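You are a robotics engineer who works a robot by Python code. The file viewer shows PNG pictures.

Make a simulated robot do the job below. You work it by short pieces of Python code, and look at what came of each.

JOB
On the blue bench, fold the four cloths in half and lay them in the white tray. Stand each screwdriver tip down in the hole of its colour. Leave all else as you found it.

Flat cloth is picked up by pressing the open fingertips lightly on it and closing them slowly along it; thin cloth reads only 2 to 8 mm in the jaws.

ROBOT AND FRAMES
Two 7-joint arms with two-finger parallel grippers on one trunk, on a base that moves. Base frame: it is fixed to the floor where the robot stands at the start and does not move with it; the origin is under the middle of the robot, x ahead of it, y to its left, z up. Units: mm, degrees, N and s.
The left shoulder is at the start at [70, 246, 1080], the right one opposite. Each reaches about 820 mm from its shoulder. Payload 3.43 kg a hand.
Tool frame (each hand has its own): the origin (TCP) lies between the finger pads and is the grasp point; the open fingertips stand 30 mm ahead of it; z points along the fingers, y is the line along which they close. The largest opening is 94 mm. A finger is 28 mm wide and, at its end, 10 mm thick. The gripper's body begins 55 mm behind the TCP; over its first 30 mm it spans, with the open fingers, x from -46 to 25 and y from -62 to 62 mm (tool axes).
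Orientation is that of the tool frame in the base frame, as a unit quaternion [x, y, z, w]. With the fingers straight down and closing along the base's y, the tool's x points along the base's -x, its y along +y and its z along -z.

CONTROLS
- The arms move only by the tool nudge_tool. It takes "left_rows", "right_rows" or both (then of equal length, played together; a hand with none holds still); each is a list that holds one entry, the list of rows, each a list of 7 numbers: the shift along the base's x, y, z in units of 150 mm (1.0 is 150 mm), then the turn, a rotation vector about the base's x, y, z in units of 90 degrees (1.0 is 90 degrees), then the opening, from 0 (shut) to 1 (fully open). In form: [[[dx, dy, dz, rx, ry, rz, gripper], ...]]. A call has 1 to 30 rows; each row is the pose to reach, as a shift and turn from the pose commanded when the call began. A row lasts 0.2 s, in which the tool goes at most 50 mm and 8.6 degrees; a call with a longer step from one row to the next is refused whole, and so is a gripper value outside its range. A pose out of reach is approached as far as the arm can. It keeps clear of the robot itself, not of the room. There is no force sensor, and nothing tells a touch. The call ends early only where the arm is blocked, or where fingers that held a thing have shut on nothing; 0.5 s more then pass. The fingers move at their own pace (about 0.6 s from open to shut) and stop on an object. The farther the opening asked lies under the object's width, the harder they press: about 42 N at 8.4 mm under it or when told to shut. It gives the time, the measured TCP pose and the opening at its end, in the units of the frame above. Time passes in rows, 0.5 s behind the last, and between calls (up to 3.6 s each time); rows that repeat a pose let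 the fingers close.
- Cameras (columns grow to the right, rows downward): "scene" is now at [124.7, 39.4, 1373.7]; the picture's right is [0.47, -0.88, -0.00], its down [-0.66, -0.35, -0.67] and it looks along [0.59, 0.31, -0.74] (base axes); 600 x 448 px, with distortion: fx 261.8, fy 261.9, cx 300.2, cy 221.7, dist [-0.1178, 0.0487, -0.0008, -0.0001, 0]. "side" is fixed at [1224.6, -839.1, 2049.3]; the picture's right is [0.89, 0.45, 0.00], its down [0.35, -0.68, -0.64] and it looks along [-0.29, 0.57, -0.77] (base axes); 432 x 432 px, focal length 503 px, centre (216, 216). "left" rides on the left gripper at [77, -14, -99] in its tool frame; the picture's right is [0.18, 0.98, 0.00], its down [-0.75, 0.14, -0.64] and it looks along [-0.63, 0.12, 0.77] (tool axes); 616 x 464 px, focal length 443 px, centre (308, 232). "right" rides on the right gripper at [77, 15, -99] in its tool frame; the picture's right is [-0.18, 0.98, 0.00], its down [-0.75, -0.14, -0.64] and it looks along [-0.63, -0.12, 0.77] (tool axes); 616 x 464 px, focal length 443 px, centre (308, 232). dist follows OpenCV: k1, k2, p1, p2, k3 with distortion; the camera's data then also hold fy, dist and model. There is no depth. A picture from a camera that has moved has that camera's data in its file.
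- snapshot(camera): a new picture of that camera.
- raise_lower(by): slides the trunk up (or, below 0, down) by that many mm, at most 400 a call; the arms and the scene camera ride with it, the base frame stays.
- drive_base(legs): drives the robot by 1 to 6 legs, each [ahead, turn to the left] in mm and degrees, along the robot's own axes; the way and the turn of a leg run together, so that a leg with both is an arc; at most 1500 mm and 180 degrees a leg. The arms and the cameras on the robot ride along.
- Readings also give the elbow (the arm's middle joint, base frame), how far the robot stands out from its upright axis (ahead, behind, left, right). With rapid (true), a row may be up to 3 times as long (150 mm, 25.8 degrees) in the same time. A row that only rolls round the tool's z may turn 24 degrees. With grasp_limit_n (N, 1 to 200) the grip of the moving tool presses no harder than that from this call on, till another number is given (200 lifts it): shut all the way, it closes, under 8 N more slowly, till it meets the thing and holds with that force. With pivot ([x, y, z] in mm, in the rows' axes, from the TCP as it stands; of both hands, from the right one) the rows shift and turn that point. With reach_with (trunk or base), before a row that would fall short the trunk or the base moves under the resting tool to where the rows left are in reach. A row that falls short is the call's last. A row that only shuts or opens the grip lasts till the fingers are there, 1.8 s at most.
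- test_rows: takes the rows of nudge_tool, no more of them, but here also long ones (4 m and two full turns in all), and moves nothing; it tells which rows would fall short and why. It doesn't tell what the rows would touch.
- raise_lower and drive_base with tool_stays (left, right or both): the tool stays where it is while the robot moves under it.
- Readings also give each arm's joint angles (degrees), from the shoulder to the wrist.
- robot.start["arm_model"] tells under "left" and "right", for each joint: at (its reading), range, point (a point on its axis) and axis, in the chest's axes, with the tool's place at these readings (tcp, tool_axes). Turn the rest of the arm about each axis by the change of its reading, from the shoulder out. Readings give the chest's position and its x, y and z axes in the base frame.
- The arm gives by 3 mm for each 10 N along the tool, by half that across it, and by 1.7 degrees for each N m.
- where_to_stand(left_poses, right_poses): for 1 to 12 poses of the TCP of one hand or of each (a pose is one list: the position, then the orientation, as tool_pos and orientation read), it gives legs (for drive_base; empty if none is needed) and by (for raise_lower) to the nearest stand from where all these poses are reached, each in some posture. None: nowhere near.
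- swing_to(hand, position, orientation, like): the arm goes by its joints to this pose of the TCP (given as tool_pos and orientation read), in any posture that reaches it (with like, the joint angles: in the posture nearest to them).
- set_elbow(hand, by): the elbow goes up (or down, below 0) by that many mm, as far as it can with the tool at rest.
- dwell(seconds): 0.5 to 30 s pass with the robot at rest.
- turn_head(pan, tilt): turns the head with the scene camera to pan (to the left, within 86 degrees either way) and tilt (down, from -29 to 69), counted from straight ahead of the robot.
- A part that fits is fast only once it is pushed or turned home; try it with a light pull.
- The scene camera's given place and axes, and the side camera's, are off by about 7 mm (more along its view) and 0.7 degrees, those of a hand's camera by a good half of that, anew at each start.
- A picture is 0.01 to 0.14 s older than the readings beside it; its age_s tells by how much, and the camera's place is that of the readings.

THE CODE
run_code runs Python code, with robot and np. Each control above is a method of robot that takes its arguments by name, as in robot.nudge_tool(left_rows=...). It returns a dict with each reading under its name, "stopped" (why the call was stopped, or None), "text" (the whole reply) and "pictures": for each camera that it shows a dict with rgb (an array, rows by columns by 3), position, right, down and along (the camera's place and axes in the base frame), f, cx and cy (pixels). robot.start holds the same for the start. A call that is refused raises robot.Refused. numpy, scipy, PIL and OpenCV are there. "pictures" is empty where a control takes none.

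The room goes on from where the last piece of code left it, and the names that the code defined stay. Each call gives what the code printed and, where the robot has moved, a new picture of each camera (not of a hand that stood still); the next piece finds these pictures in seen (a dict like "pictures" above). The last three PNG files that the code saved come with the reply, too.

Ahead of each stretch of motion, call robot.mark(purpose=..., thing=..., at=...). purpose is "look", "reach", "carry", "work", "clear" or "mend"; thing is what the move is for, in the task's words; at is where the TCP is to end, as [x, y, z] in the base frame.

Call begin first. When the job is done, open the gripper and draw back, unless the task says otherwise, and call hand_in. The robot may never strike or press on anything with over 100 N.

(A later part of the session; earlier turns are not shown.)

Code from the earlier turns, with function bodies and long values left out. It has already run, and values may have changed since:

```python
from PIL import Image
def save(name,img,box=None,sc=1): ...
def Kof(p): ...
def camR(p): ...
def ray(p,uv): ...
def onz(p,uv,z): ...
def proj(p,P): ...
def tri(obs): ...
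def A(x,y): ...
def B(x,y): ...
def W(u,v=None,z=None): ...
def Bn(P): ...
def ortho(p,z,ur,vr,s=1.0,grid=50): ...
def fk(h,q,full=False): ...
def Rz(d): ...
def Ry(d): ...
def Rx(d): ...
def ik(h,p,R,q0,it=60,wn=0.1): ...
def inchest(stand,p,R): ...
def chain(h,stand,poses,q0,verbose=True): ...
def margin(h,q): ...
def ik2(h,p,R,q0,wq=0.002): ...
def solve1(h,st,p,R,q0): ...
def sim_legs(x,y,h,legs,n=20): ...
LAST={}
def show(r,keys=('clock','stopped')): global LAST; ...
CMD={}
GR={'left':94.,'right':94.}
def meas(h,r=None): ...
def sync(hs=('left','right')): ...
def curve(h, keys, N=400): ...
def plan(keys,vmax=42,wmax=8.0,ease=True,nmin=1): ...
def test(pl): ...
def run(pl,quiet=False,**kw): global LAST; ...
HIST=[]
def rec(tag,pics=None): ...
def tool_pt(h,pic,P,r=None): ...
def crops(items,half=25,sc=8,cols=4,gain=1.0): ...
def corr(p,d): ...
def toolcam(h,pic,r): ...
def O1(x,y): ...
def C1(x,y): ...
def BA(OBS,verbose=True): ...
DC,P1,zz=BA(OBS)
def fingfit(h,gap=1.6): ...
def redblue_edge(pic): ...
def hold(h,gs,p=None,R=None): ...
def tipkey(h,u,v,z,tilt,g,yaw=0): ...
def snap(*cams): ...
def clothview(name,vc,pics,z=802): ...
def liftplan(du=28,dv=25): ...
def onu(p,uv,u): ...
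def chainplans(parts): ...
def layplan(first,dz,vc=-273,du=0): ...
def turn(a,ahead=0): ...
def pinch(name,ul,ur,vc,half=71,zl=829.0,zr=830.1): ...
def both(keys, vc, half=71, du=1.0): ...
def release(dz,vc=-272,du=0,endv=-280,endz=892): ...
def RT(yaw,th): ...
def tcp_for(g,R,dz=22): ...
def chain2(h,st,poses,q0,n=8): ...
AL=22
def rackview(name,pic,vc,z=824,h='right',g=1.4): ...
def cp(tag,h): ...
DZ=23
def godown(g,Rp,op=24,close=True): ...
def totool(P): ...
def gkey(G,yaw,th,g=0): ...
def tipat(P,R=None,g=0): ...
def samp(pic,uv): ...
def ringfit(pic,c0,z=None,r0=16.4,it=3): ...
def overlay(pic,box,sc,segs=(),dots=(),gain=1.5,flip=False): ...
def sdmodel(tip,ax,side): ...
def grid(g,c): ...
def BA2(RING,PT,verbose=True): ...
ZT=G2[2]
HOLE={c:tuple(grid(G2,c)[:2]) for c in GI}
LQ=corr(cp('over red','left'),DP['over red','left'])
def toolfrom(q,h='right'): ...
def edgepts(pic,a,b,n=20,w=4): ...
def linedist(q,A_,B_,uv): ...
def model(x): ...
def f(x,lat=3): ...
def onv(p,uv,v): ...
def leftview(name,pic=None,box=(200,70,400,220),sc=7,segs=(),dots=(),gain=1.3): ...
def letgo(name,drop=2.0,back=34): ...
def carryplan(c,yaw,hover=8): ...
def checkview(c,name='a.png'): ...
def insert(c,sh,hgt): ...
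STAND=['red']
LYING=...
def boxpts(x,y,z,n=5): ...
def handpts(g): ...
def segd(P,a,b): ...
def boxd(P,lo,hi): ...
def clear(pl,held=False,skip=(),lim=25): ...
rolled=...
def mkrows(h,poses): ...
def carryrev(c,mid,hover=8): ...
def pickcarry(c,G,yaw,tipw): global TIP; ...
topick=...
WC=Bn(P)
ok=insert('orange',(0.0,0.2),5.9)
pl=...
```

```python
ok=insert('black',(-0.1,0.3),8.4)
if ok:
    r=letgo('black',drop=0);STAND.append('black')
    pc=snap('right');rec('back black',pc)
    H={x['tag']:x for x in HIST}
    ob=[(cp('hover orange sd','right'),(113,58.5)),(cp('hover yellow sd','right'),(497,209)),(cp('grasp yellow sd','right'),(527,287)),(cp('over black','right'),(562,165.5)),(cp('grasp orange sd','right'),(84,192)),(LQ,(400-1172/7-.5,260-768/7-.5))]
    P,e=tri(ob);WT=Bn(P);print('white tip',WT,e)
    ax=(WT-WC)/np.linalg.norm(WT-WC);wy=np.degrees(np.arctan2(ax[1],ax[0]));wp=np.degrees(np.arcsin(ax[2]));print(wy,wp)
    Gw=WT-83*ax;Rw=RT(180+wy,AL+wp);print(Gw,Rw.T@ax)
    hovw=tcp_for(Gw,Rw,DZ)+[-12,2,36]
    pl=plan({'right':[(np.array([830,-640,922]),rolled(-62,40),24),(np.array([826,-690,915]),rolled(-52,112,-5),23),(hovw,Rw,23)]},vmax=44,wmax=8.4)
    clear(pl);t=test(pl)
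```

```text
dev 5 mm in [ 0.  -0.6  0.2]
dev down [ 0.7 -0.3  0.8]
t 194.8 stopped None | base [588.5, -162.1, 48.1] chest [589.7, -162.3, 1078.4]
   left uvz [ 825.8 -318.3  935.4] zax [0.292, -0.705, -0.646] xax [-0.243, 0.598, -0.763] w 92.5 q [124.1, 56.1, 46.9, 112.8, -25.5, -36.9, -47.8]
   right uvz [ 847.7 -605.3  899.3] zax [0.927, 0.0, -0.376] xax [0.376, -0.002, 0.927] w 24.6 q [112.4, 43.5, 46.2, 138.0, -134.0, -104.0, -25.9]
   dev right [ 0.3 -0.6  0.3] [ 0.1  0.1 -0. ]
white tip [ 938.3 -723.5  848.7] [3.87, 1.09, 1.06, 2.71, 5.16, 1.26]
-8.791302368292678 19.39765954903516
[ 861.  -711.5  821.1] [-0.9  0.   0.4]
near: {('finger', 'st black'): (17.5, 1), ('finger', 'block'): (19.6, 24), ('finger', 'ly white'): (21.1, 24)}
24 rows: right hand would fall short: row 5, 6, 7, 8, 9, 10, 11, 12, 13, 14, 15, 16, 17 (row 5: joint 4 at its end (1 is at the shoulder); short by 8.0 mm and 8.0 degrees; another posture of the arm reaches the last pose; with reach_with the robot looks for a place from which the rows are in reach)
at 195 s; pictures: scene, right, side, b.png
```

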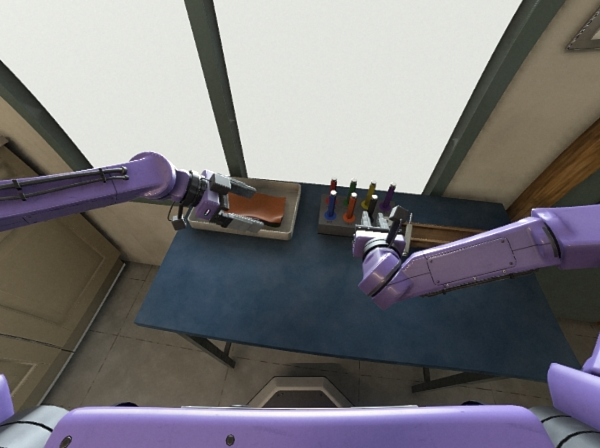

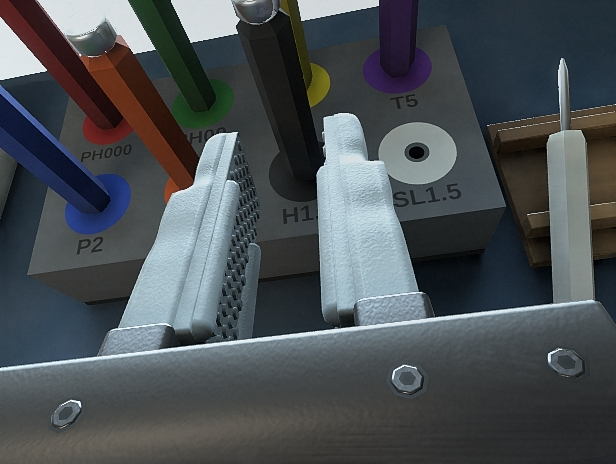

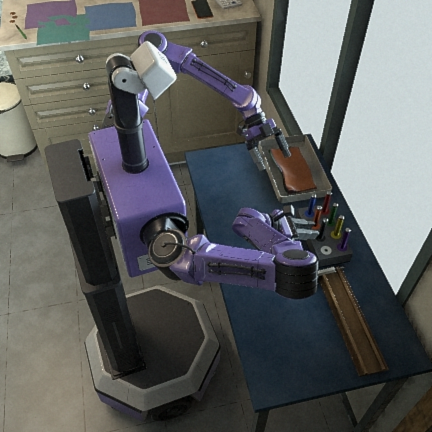

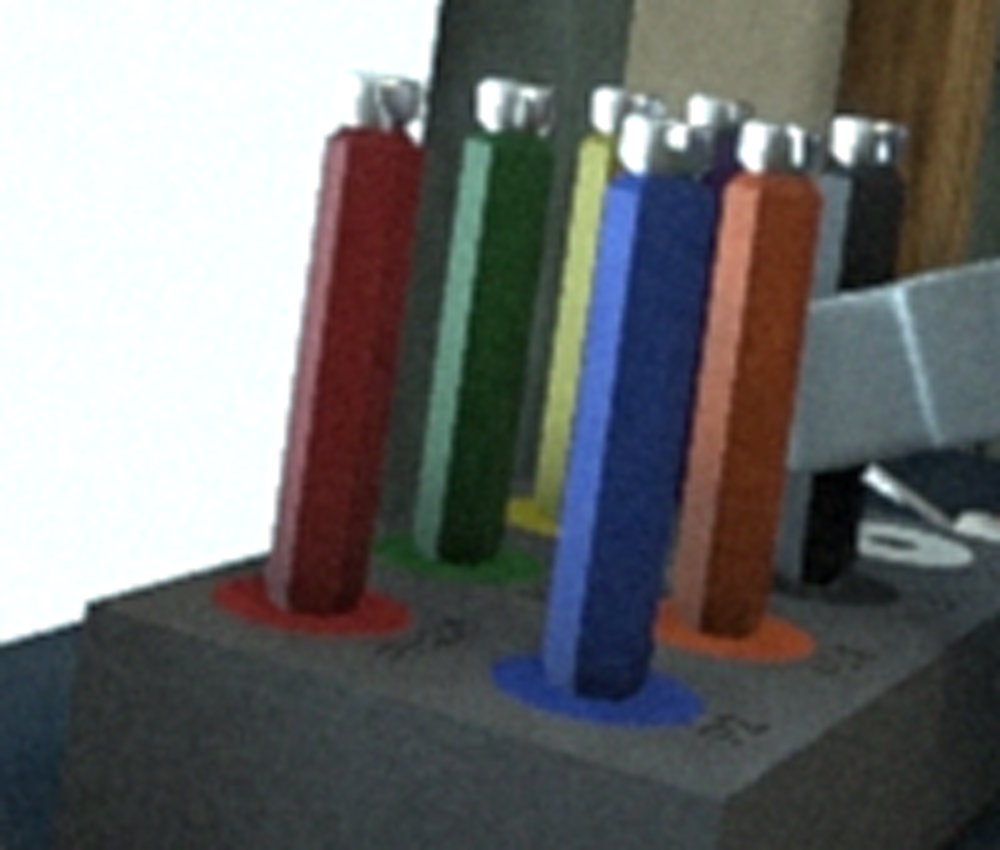

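```python
hovw=tcp_for(Gw,Rw,DZ)+[-6,1,36]
pl=plan({'right':[(np.array([848,-650,920]),rolled(-50,35),24),(np.array([845,-700,912]),rolled(-41,110,-5),23),(hovw,Rw,23)]},vmax=44,wmax=8.4)
clear(pl);t=test(pl)
if 'every row' in t['text']:
    robot.mark(purpose='reach',thing='white screwdriver',at=W(tcp_for(Gw,Rw,DZ)).tolist())
    r=run(pl)
    pc=snap('left','right');rec('hover white sd',pc)
    rq=corr(pc['right'],DC['right']);side=np.cross([0,0,1],ax);side/=np.linalg.norm(side)
    Image.fromarray(overlay(rq,(150,0,450,260),5,sdmodel(WT,ax,side),[(Gw,(255,0,255))],gain=1.2)).save('a.png')
```

```text
near: {('finger', 'st black'): (10.6, 3), ('finger', 'block'): (16.1, 24), ('finger', 'ly white'): (19.3, 24)}
24 rows: every row is in reach
t 200.0 stopped None | base [588.5, -162.1, 48.1] chest [589.6, -162.4, 1080.8]
   left uvz [ 825.8 -318.4  935.4] zax [0.292, -0.705, -0.646] xax [-0.243, 0.598, -0.763] w 92.5 q [123.8, 56.0, 46.9, 112.7, -25.6, -36.6, -48.0]
   right uvz [ 840.1 -708.7  874.1] zax [0.651, -0.103, -0.752] xax [-0.743, 0.117, -0.659] w 24.6 q [106.7, 72.8, 59.5, 138.3, -114.1, -89.0, 119.1]
   dev right [ 0.2 -0.5 -0.3] [ 0.   0.2 -0.1]
at 200 s; pictures: scene, right, side, a.png
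```

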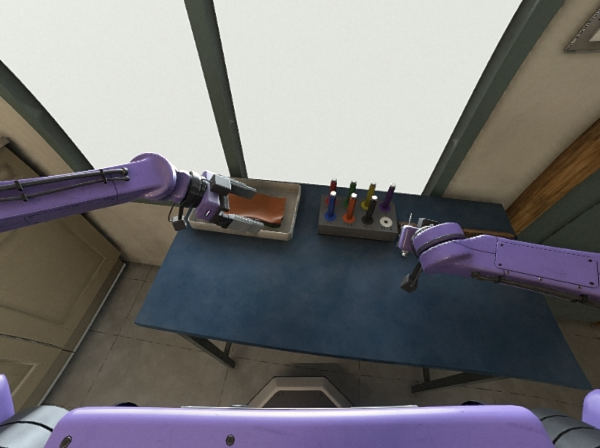

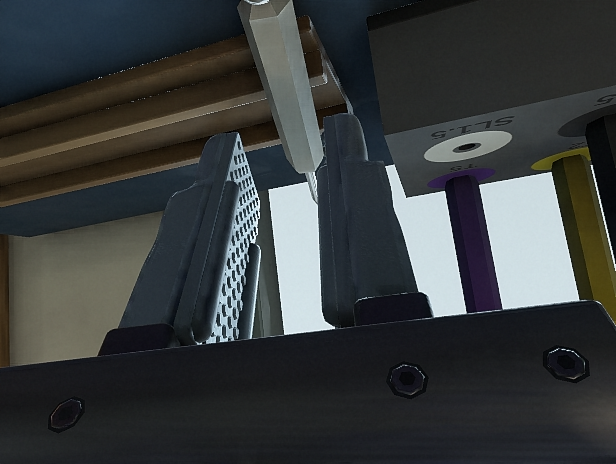

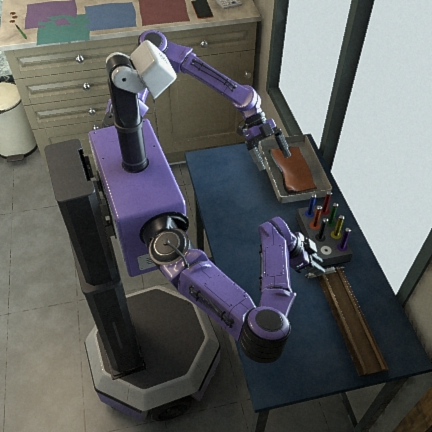

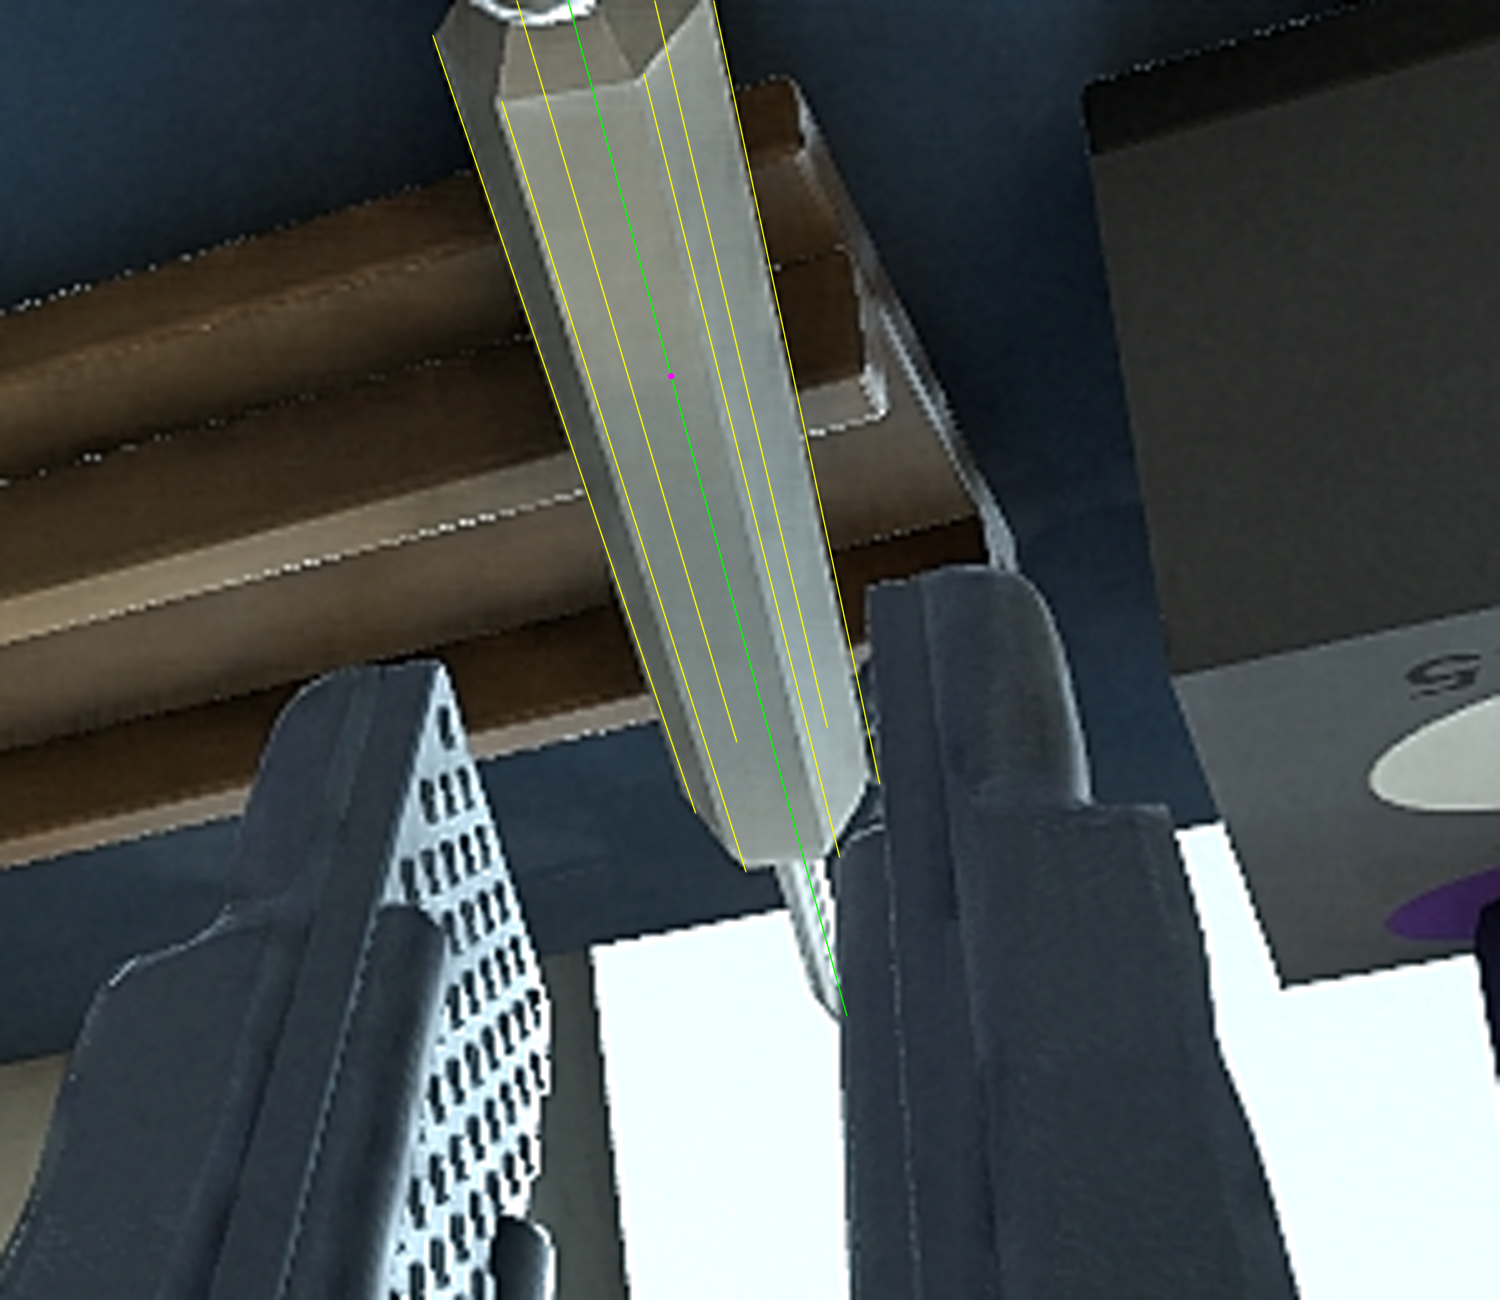

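```python
r=godown(Gw+[0,-0.3,0],Rw,op=23)
TIP=totool(WT+[0,-0.5,0]);print(TIP);TIP[1]=0
pc=snap('right');rec('grasp white sd',pc)
if 11<LAST['right_gripper_width']<17: LYING.pop('white')
OFF=np.array([0.2,0.4,0])
pl=carryrev('white',[(np.array([850,-742,922]),rolled(-44,112,-5),0),(np.array([866,-712,962]),rolled(-59,38),0)],hover=7)
clear(pl,held=True);print(np.array([p+R@TIP for p,R,g in pl['right'][1::2]]))
t=test(pl)
```

```text
dev at grasp [ 0.7 -0.5  0. ] None
t 202.1 stopped None | base [588.5, -162.1, 48.1] chest [589.6, -162.4, 1080.8]
   left uvz [ 825.8 -318.4  935.4] zax [0.292, -0.705, -0.646] xax [-0.243, 0.598, -0.763] w 92.5 q [123.8, 56.0, 46.9, 112.7, -25.6, -36.6, -48.0]
   right uvz [ 846.4 -709.6  838.3] zax [0.651, -0.102, -0.752] xax [-0.743, 0.115, -0.659] w 14.7 q [102.7, 70.2, 56.5, 135.0, -121.5, -84.8, 121.1]
   dev right [ 0.6 -0.5 -0.1] [-0.   0.2 -0. ]
[-76.8  -0.1  53.5]
near: {('finger', 'bench'): (15.9, 1), ('finger', 'block'): (9.7, 1), ('finger', 'rack'): (2.7, 1), ('sd', 'bench'): (9.8, 1), ('sd', 'block'): (5.0, 25), ('sd', 'rack'): (5.9, 1), ('finger', 'st black'): (16.6, 25)}
[[ 938.7 -715.5  889. ]
 [ 938.1 -700.8  904.5]
 [ 933.3 -691.3  909. ]
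 [ 924.6 -684.   907. ]
 [ 912.9 -675.4  903.4]
 [ 903.1 -668.5  901.4]
 [ 894.2 -663.8  898.7]
 [ 887.1 -661.8  894.6]
 [ 882.3 -662.7  888.3]
 [ 882.  -666.2  879.1]
 [ 888.5 -662.2  870.3]
 [ 900.3 -656.4  862.5]]
25 rows: every row is in reach
at 202 s; pictures: scene, right, side
```

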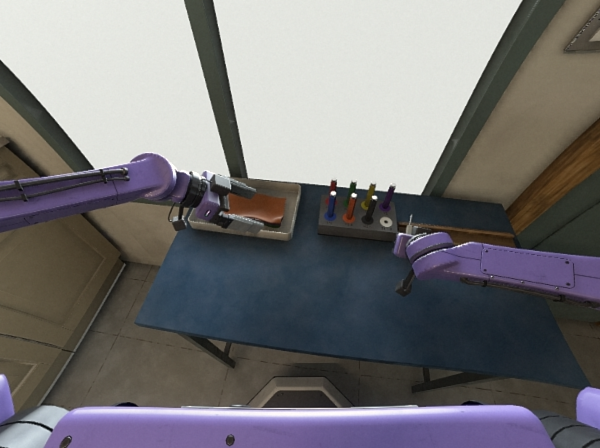

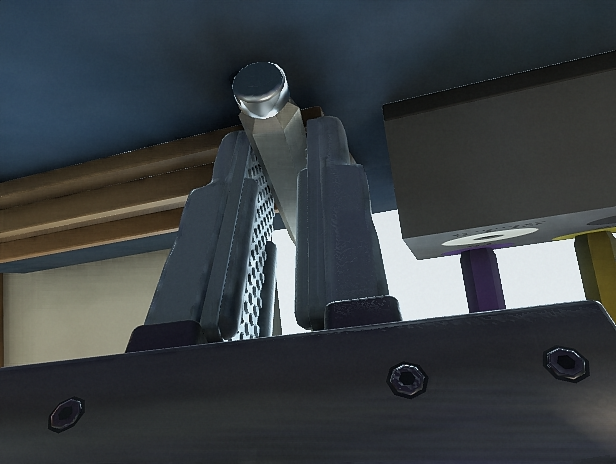

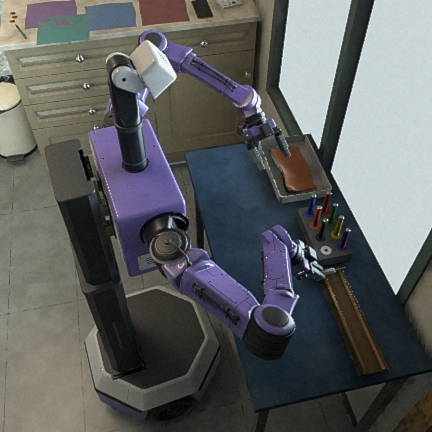

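```python
robot.mark(purpose='carry',thing='white screwdriver to the white hole',at=W(tipat((*HOLE['white'],ZT-33))[0]).tolist())
r=run(pl);pc=checkview('white')
```

```text
t 207.7 stopped None | base [588.5, -162.1, 48.1] chest [589.7, -162.4, 1078.7]
   left uvz [ 825.8 -318.5  935.5] zax [0.291, -0.705, -0.646] xax [-0.242, 0.599, -0.763] w 92.5 q [124.1, 56.1, 46.9, 112.8, -25.5, -36.9, -47.8]
   right uvz [ 882.3 -653.6  942.1] zax [0.929, 0.002, -0.371] xax [0.371, -0.004, 0.929] w 14.5 q [114.5, 61.8, 51.4, 138.5, -140.2, -89.6, -47.9]
   dev right [ 0.3 -0.2 -0.4] [ 0.3 -0.2 -0. ]
tip by reading [ 903.5 -653.1  850.9] hole [ 902.6 -653.8  844.3]
ring red [0.27, 1.29] 40
ring blue [0.17, 0.78] 67
at 208 s; pictures: scene, right, side, a.png
```

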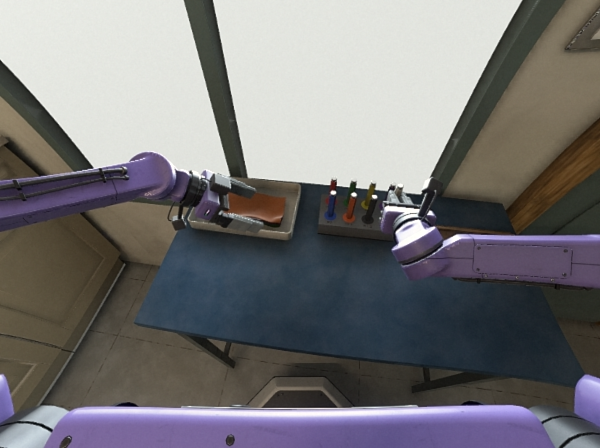

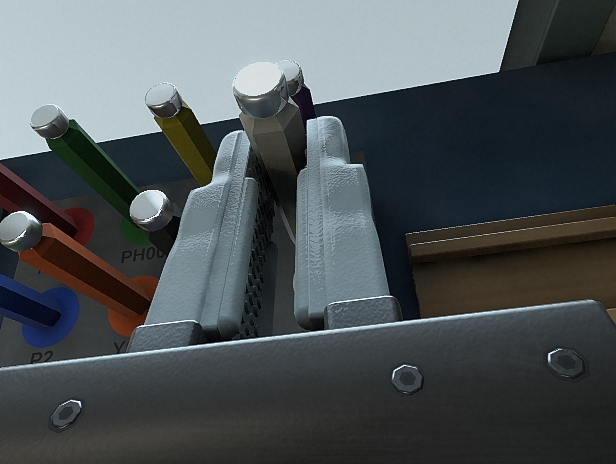

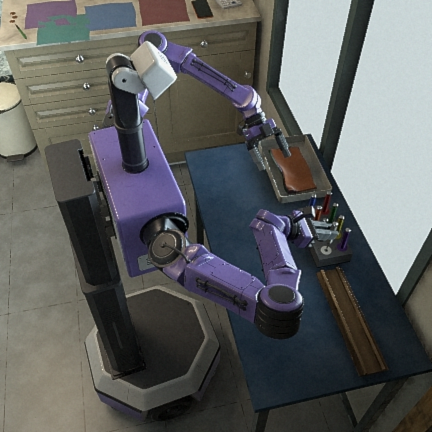

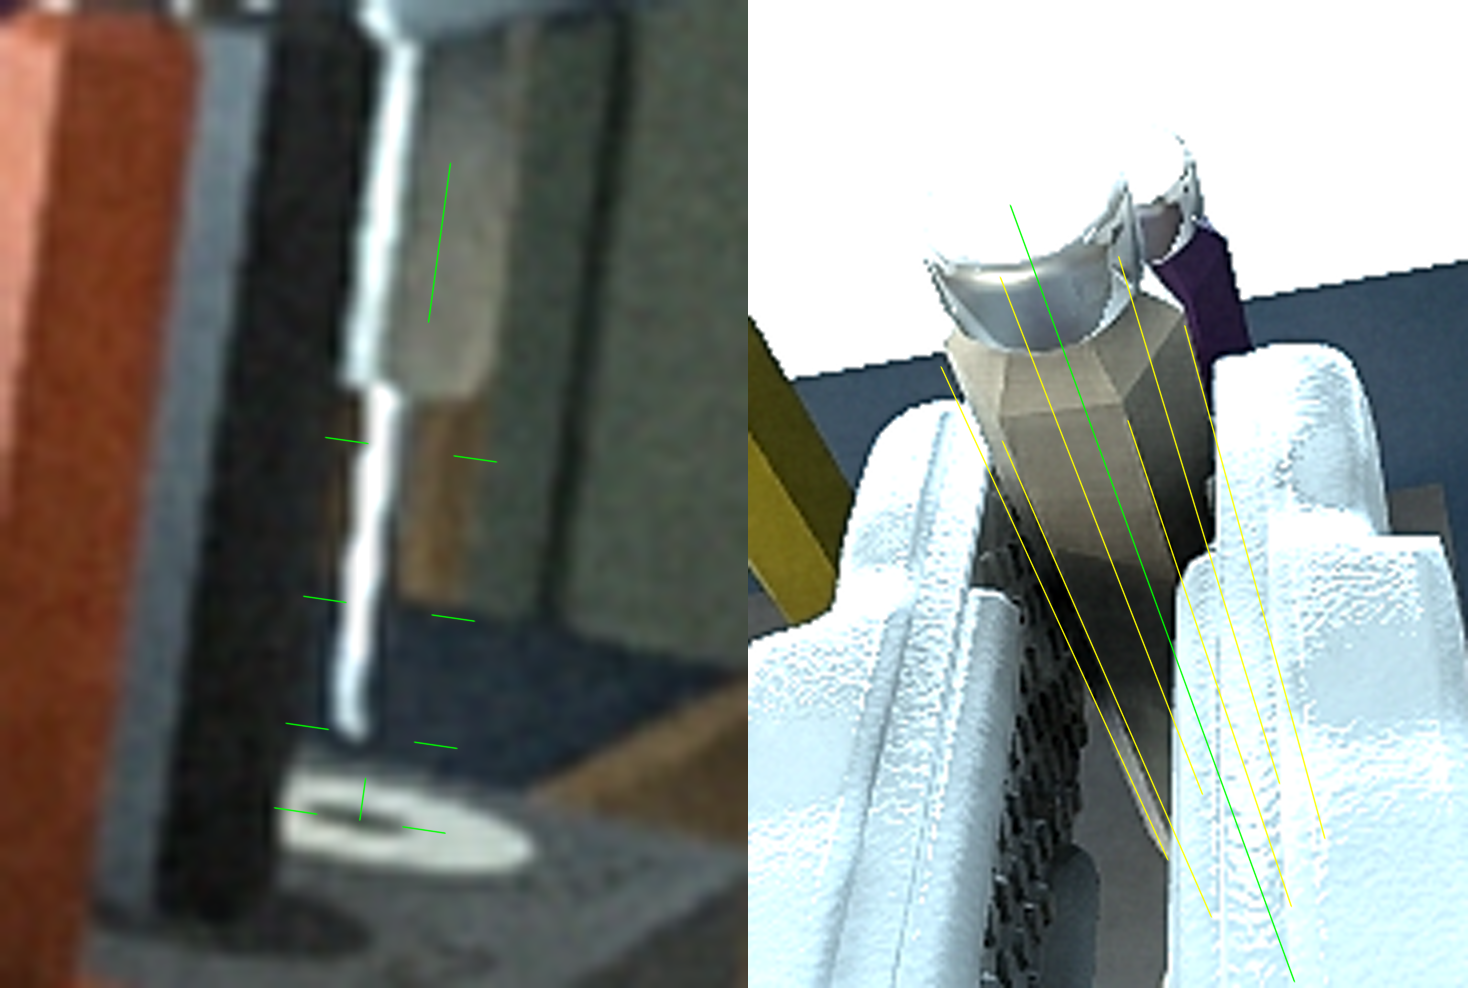

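```python
ok=insert('white',(-0.9,0.0),7.4)
if ok:
    p,R=CMD['right']
    pre=[(p,R,25),(p+[-8,0,1],R,25),(p+[-20,0,4],R,25)]
    sv=dict(CMD);sg=dict(GR);CMD['right']=pre[-1][:2];GR['right']=25
    pl_,Rl_=CMD['left']
    p2=plan({'right':[(p+[-40,-4,22],RT(0,-57),30),(np.array([790,-705,985]),RT(0,-30),94)],'left':[(pl_+[-25,12,18],Rl_,94),(pl_+[-90,45,55],Rl_,94)]},vmax=35)
    CMD.update(sv);GR.update(sg)
    pl={'right':pre+p2['right'],'left':[(pl_,Rl_,94)]*3+p2['left']}
    STAND.append('white');clear(pl);t=test(pl)
```

```text
dev 5 mm in [ 0.7 -0.2 -0.4]
dev down [ 0.5 -0.5  0.1]
near: {('finger', 'st black'): (9.7, 1), ('finger', 'st white'): (5.1, 1)}
9 rows: right hand would fall short: row 6, 7, 8, 9 (row 6: joint 4 at its end (1 is at the shoulder); short by 24.0 mm and 8.0 degrees; another posture of the arm reaches the last pose; with reach_with the robot looks for a place from which the rows are in reach)
at 210 s; pictures: scene, right, side, b.png
```

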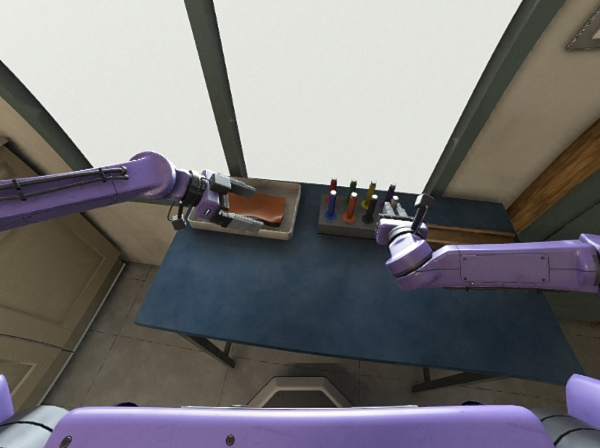

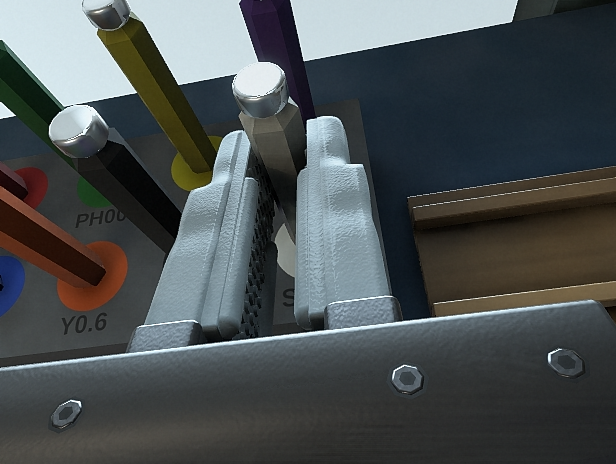

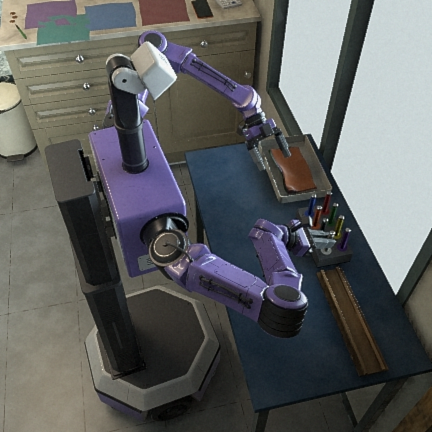

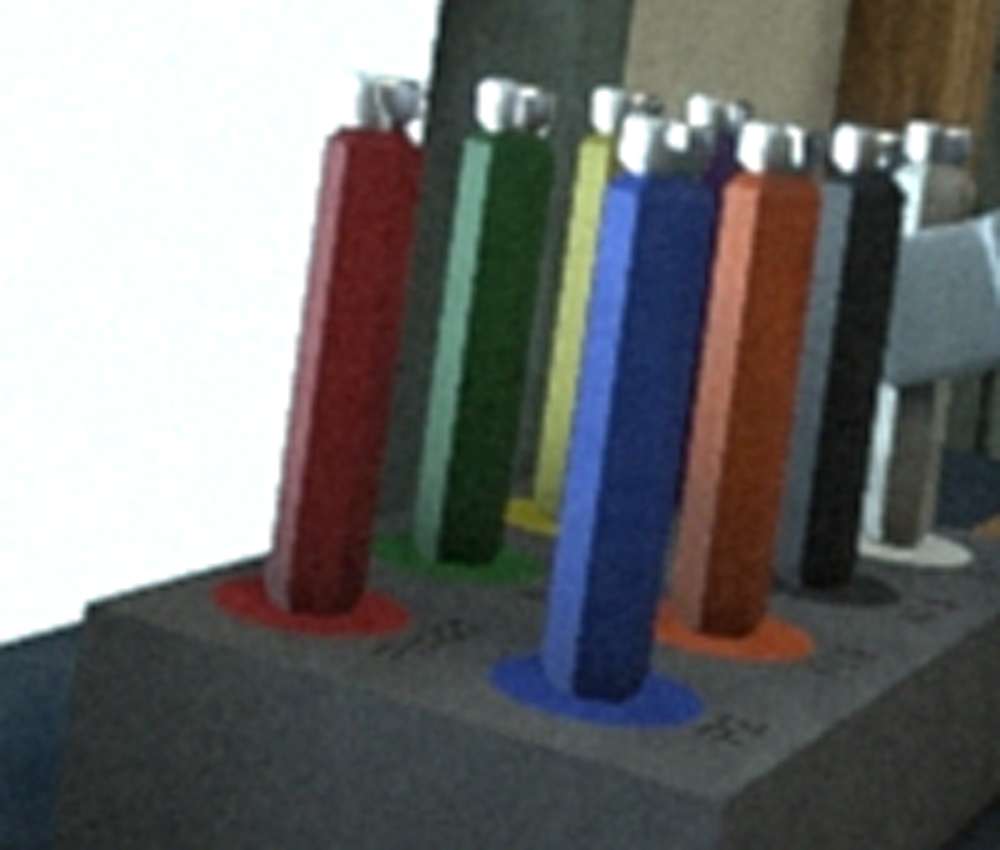

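```python
p,R=CMD['right'];pl_,Rl_=CMD['left']
pre=[(p,R,25),(p+[-8,0,1],R,25),(p+[-22,0,4],R,25)]
sv=dict(CMD);sg=dict(GR);CMD['right']=pre[-1][:2];GR['right']=25
p2=plan({'right':[(p+[-32,-10,20],RT(0,-50),30),(np.array([815,-745,975]),RT(0,-12),94)],'left':[(pl_+[-28,12,18],Rl_,94),(pl_+[-90,45,55],Rl_,94)]},vmax=35)
CMD.update(sv);GR.update(sg)
pl={'right':pre+p2['right'],'left':[(pl_,Rl_,94)]*3+p2['left']}
clear(pl);t=test(pl)
if 'every row' in t['text']:
    robot.mark(purpose='clear',thing='white screwdriver',at=W(815,-745,975).tolist())
    r=run(pl)
    pc=snap('scene','side','left')
    save('a.png',np.clip(pc['scene']['rgb']*1.3,0,255).astype(np.uint8),(170,160,430,270),6)
    save('b.png',np.clip(pc['side']['rgb']*1.3,0,255).astype(np.uint8),(240,120,380,290),7)
```

```text
near: {('finger', 'st black'): (9.7, 1), ('finger', 'st white'): (5.1, 1)}
12 rows: every row is in reach
t 213.9 stopped None | base [588.5, -162.1, 48.1] chest [589.6, -162.4, 1077.9]
   left uvz [ 736.4 -273.9  990.3] zax [0.291, -0.705, -0.646] xax [-0.242, 0.599, -0.763] w 92.5 q [149.4, 80.3, 34.8, 129.4, -34.0, -55.1, -30.2]
   right uvz [ 815.3 -746.3  974.6] zax [0.212, 0.001, -0.977] xax [0.977, 0.005, 0.212] w 93.6 q [137.3, 76.4, 55.0, 126.2, -52.4, -104.2, -92.7]
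   dev right [ 0.3 -1.3 -0.4] [ 0.  -0.2  0.3]
   dev left [ 0.4 -0.9  0.3] [ 0.3 -0.1  0.3]
at 214 s; pictures: scene, right, left, side, a.png, b.png
```

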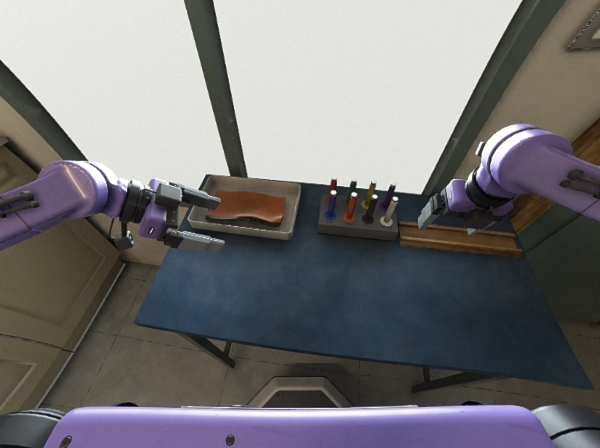

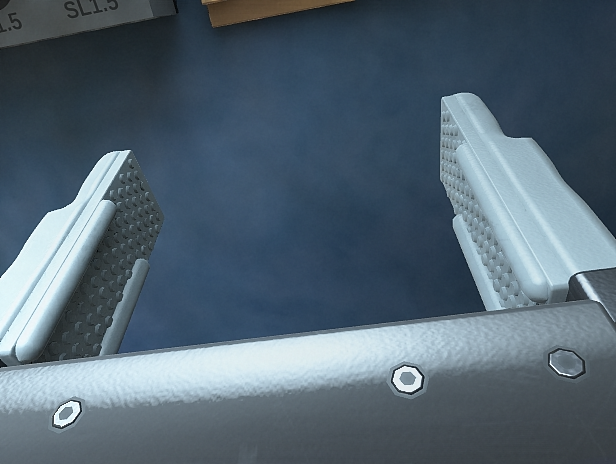

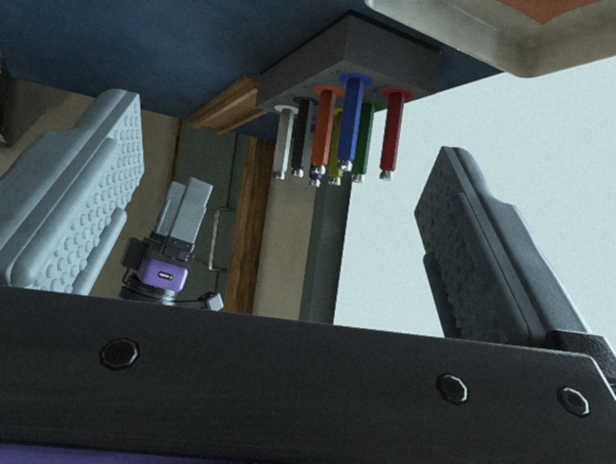

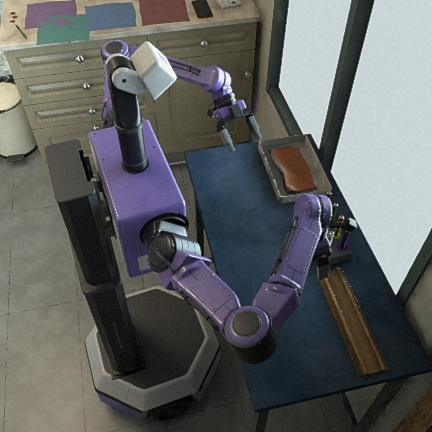

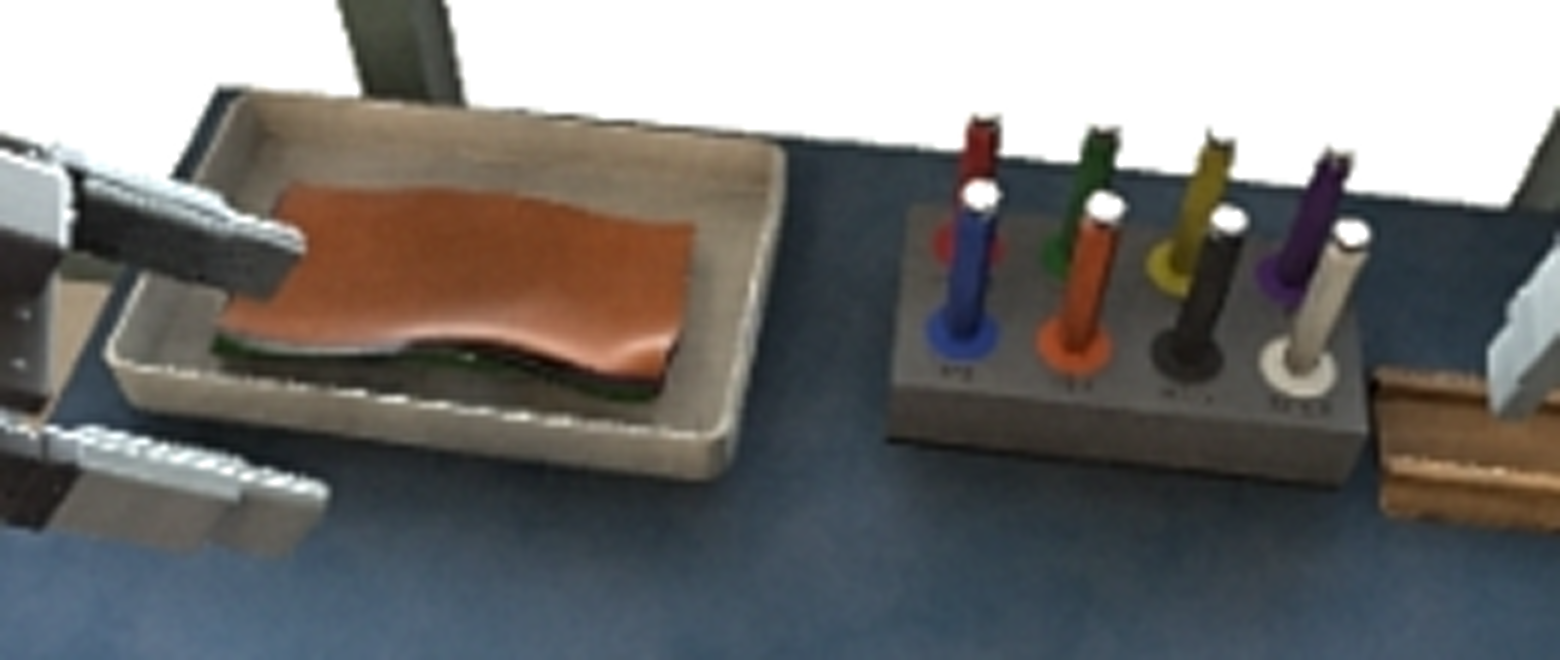

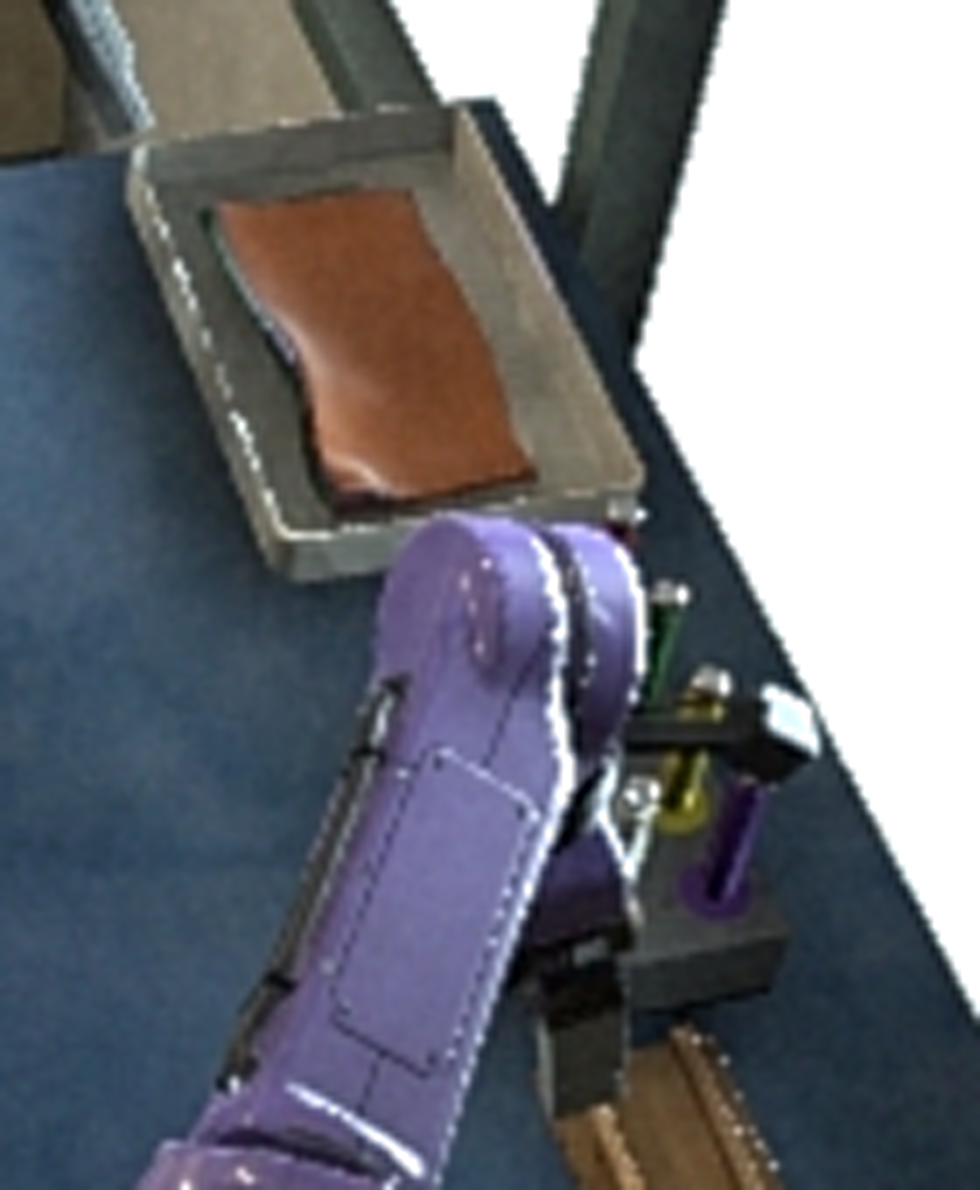

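Request:
hand_in()

```text
Handed in.
```

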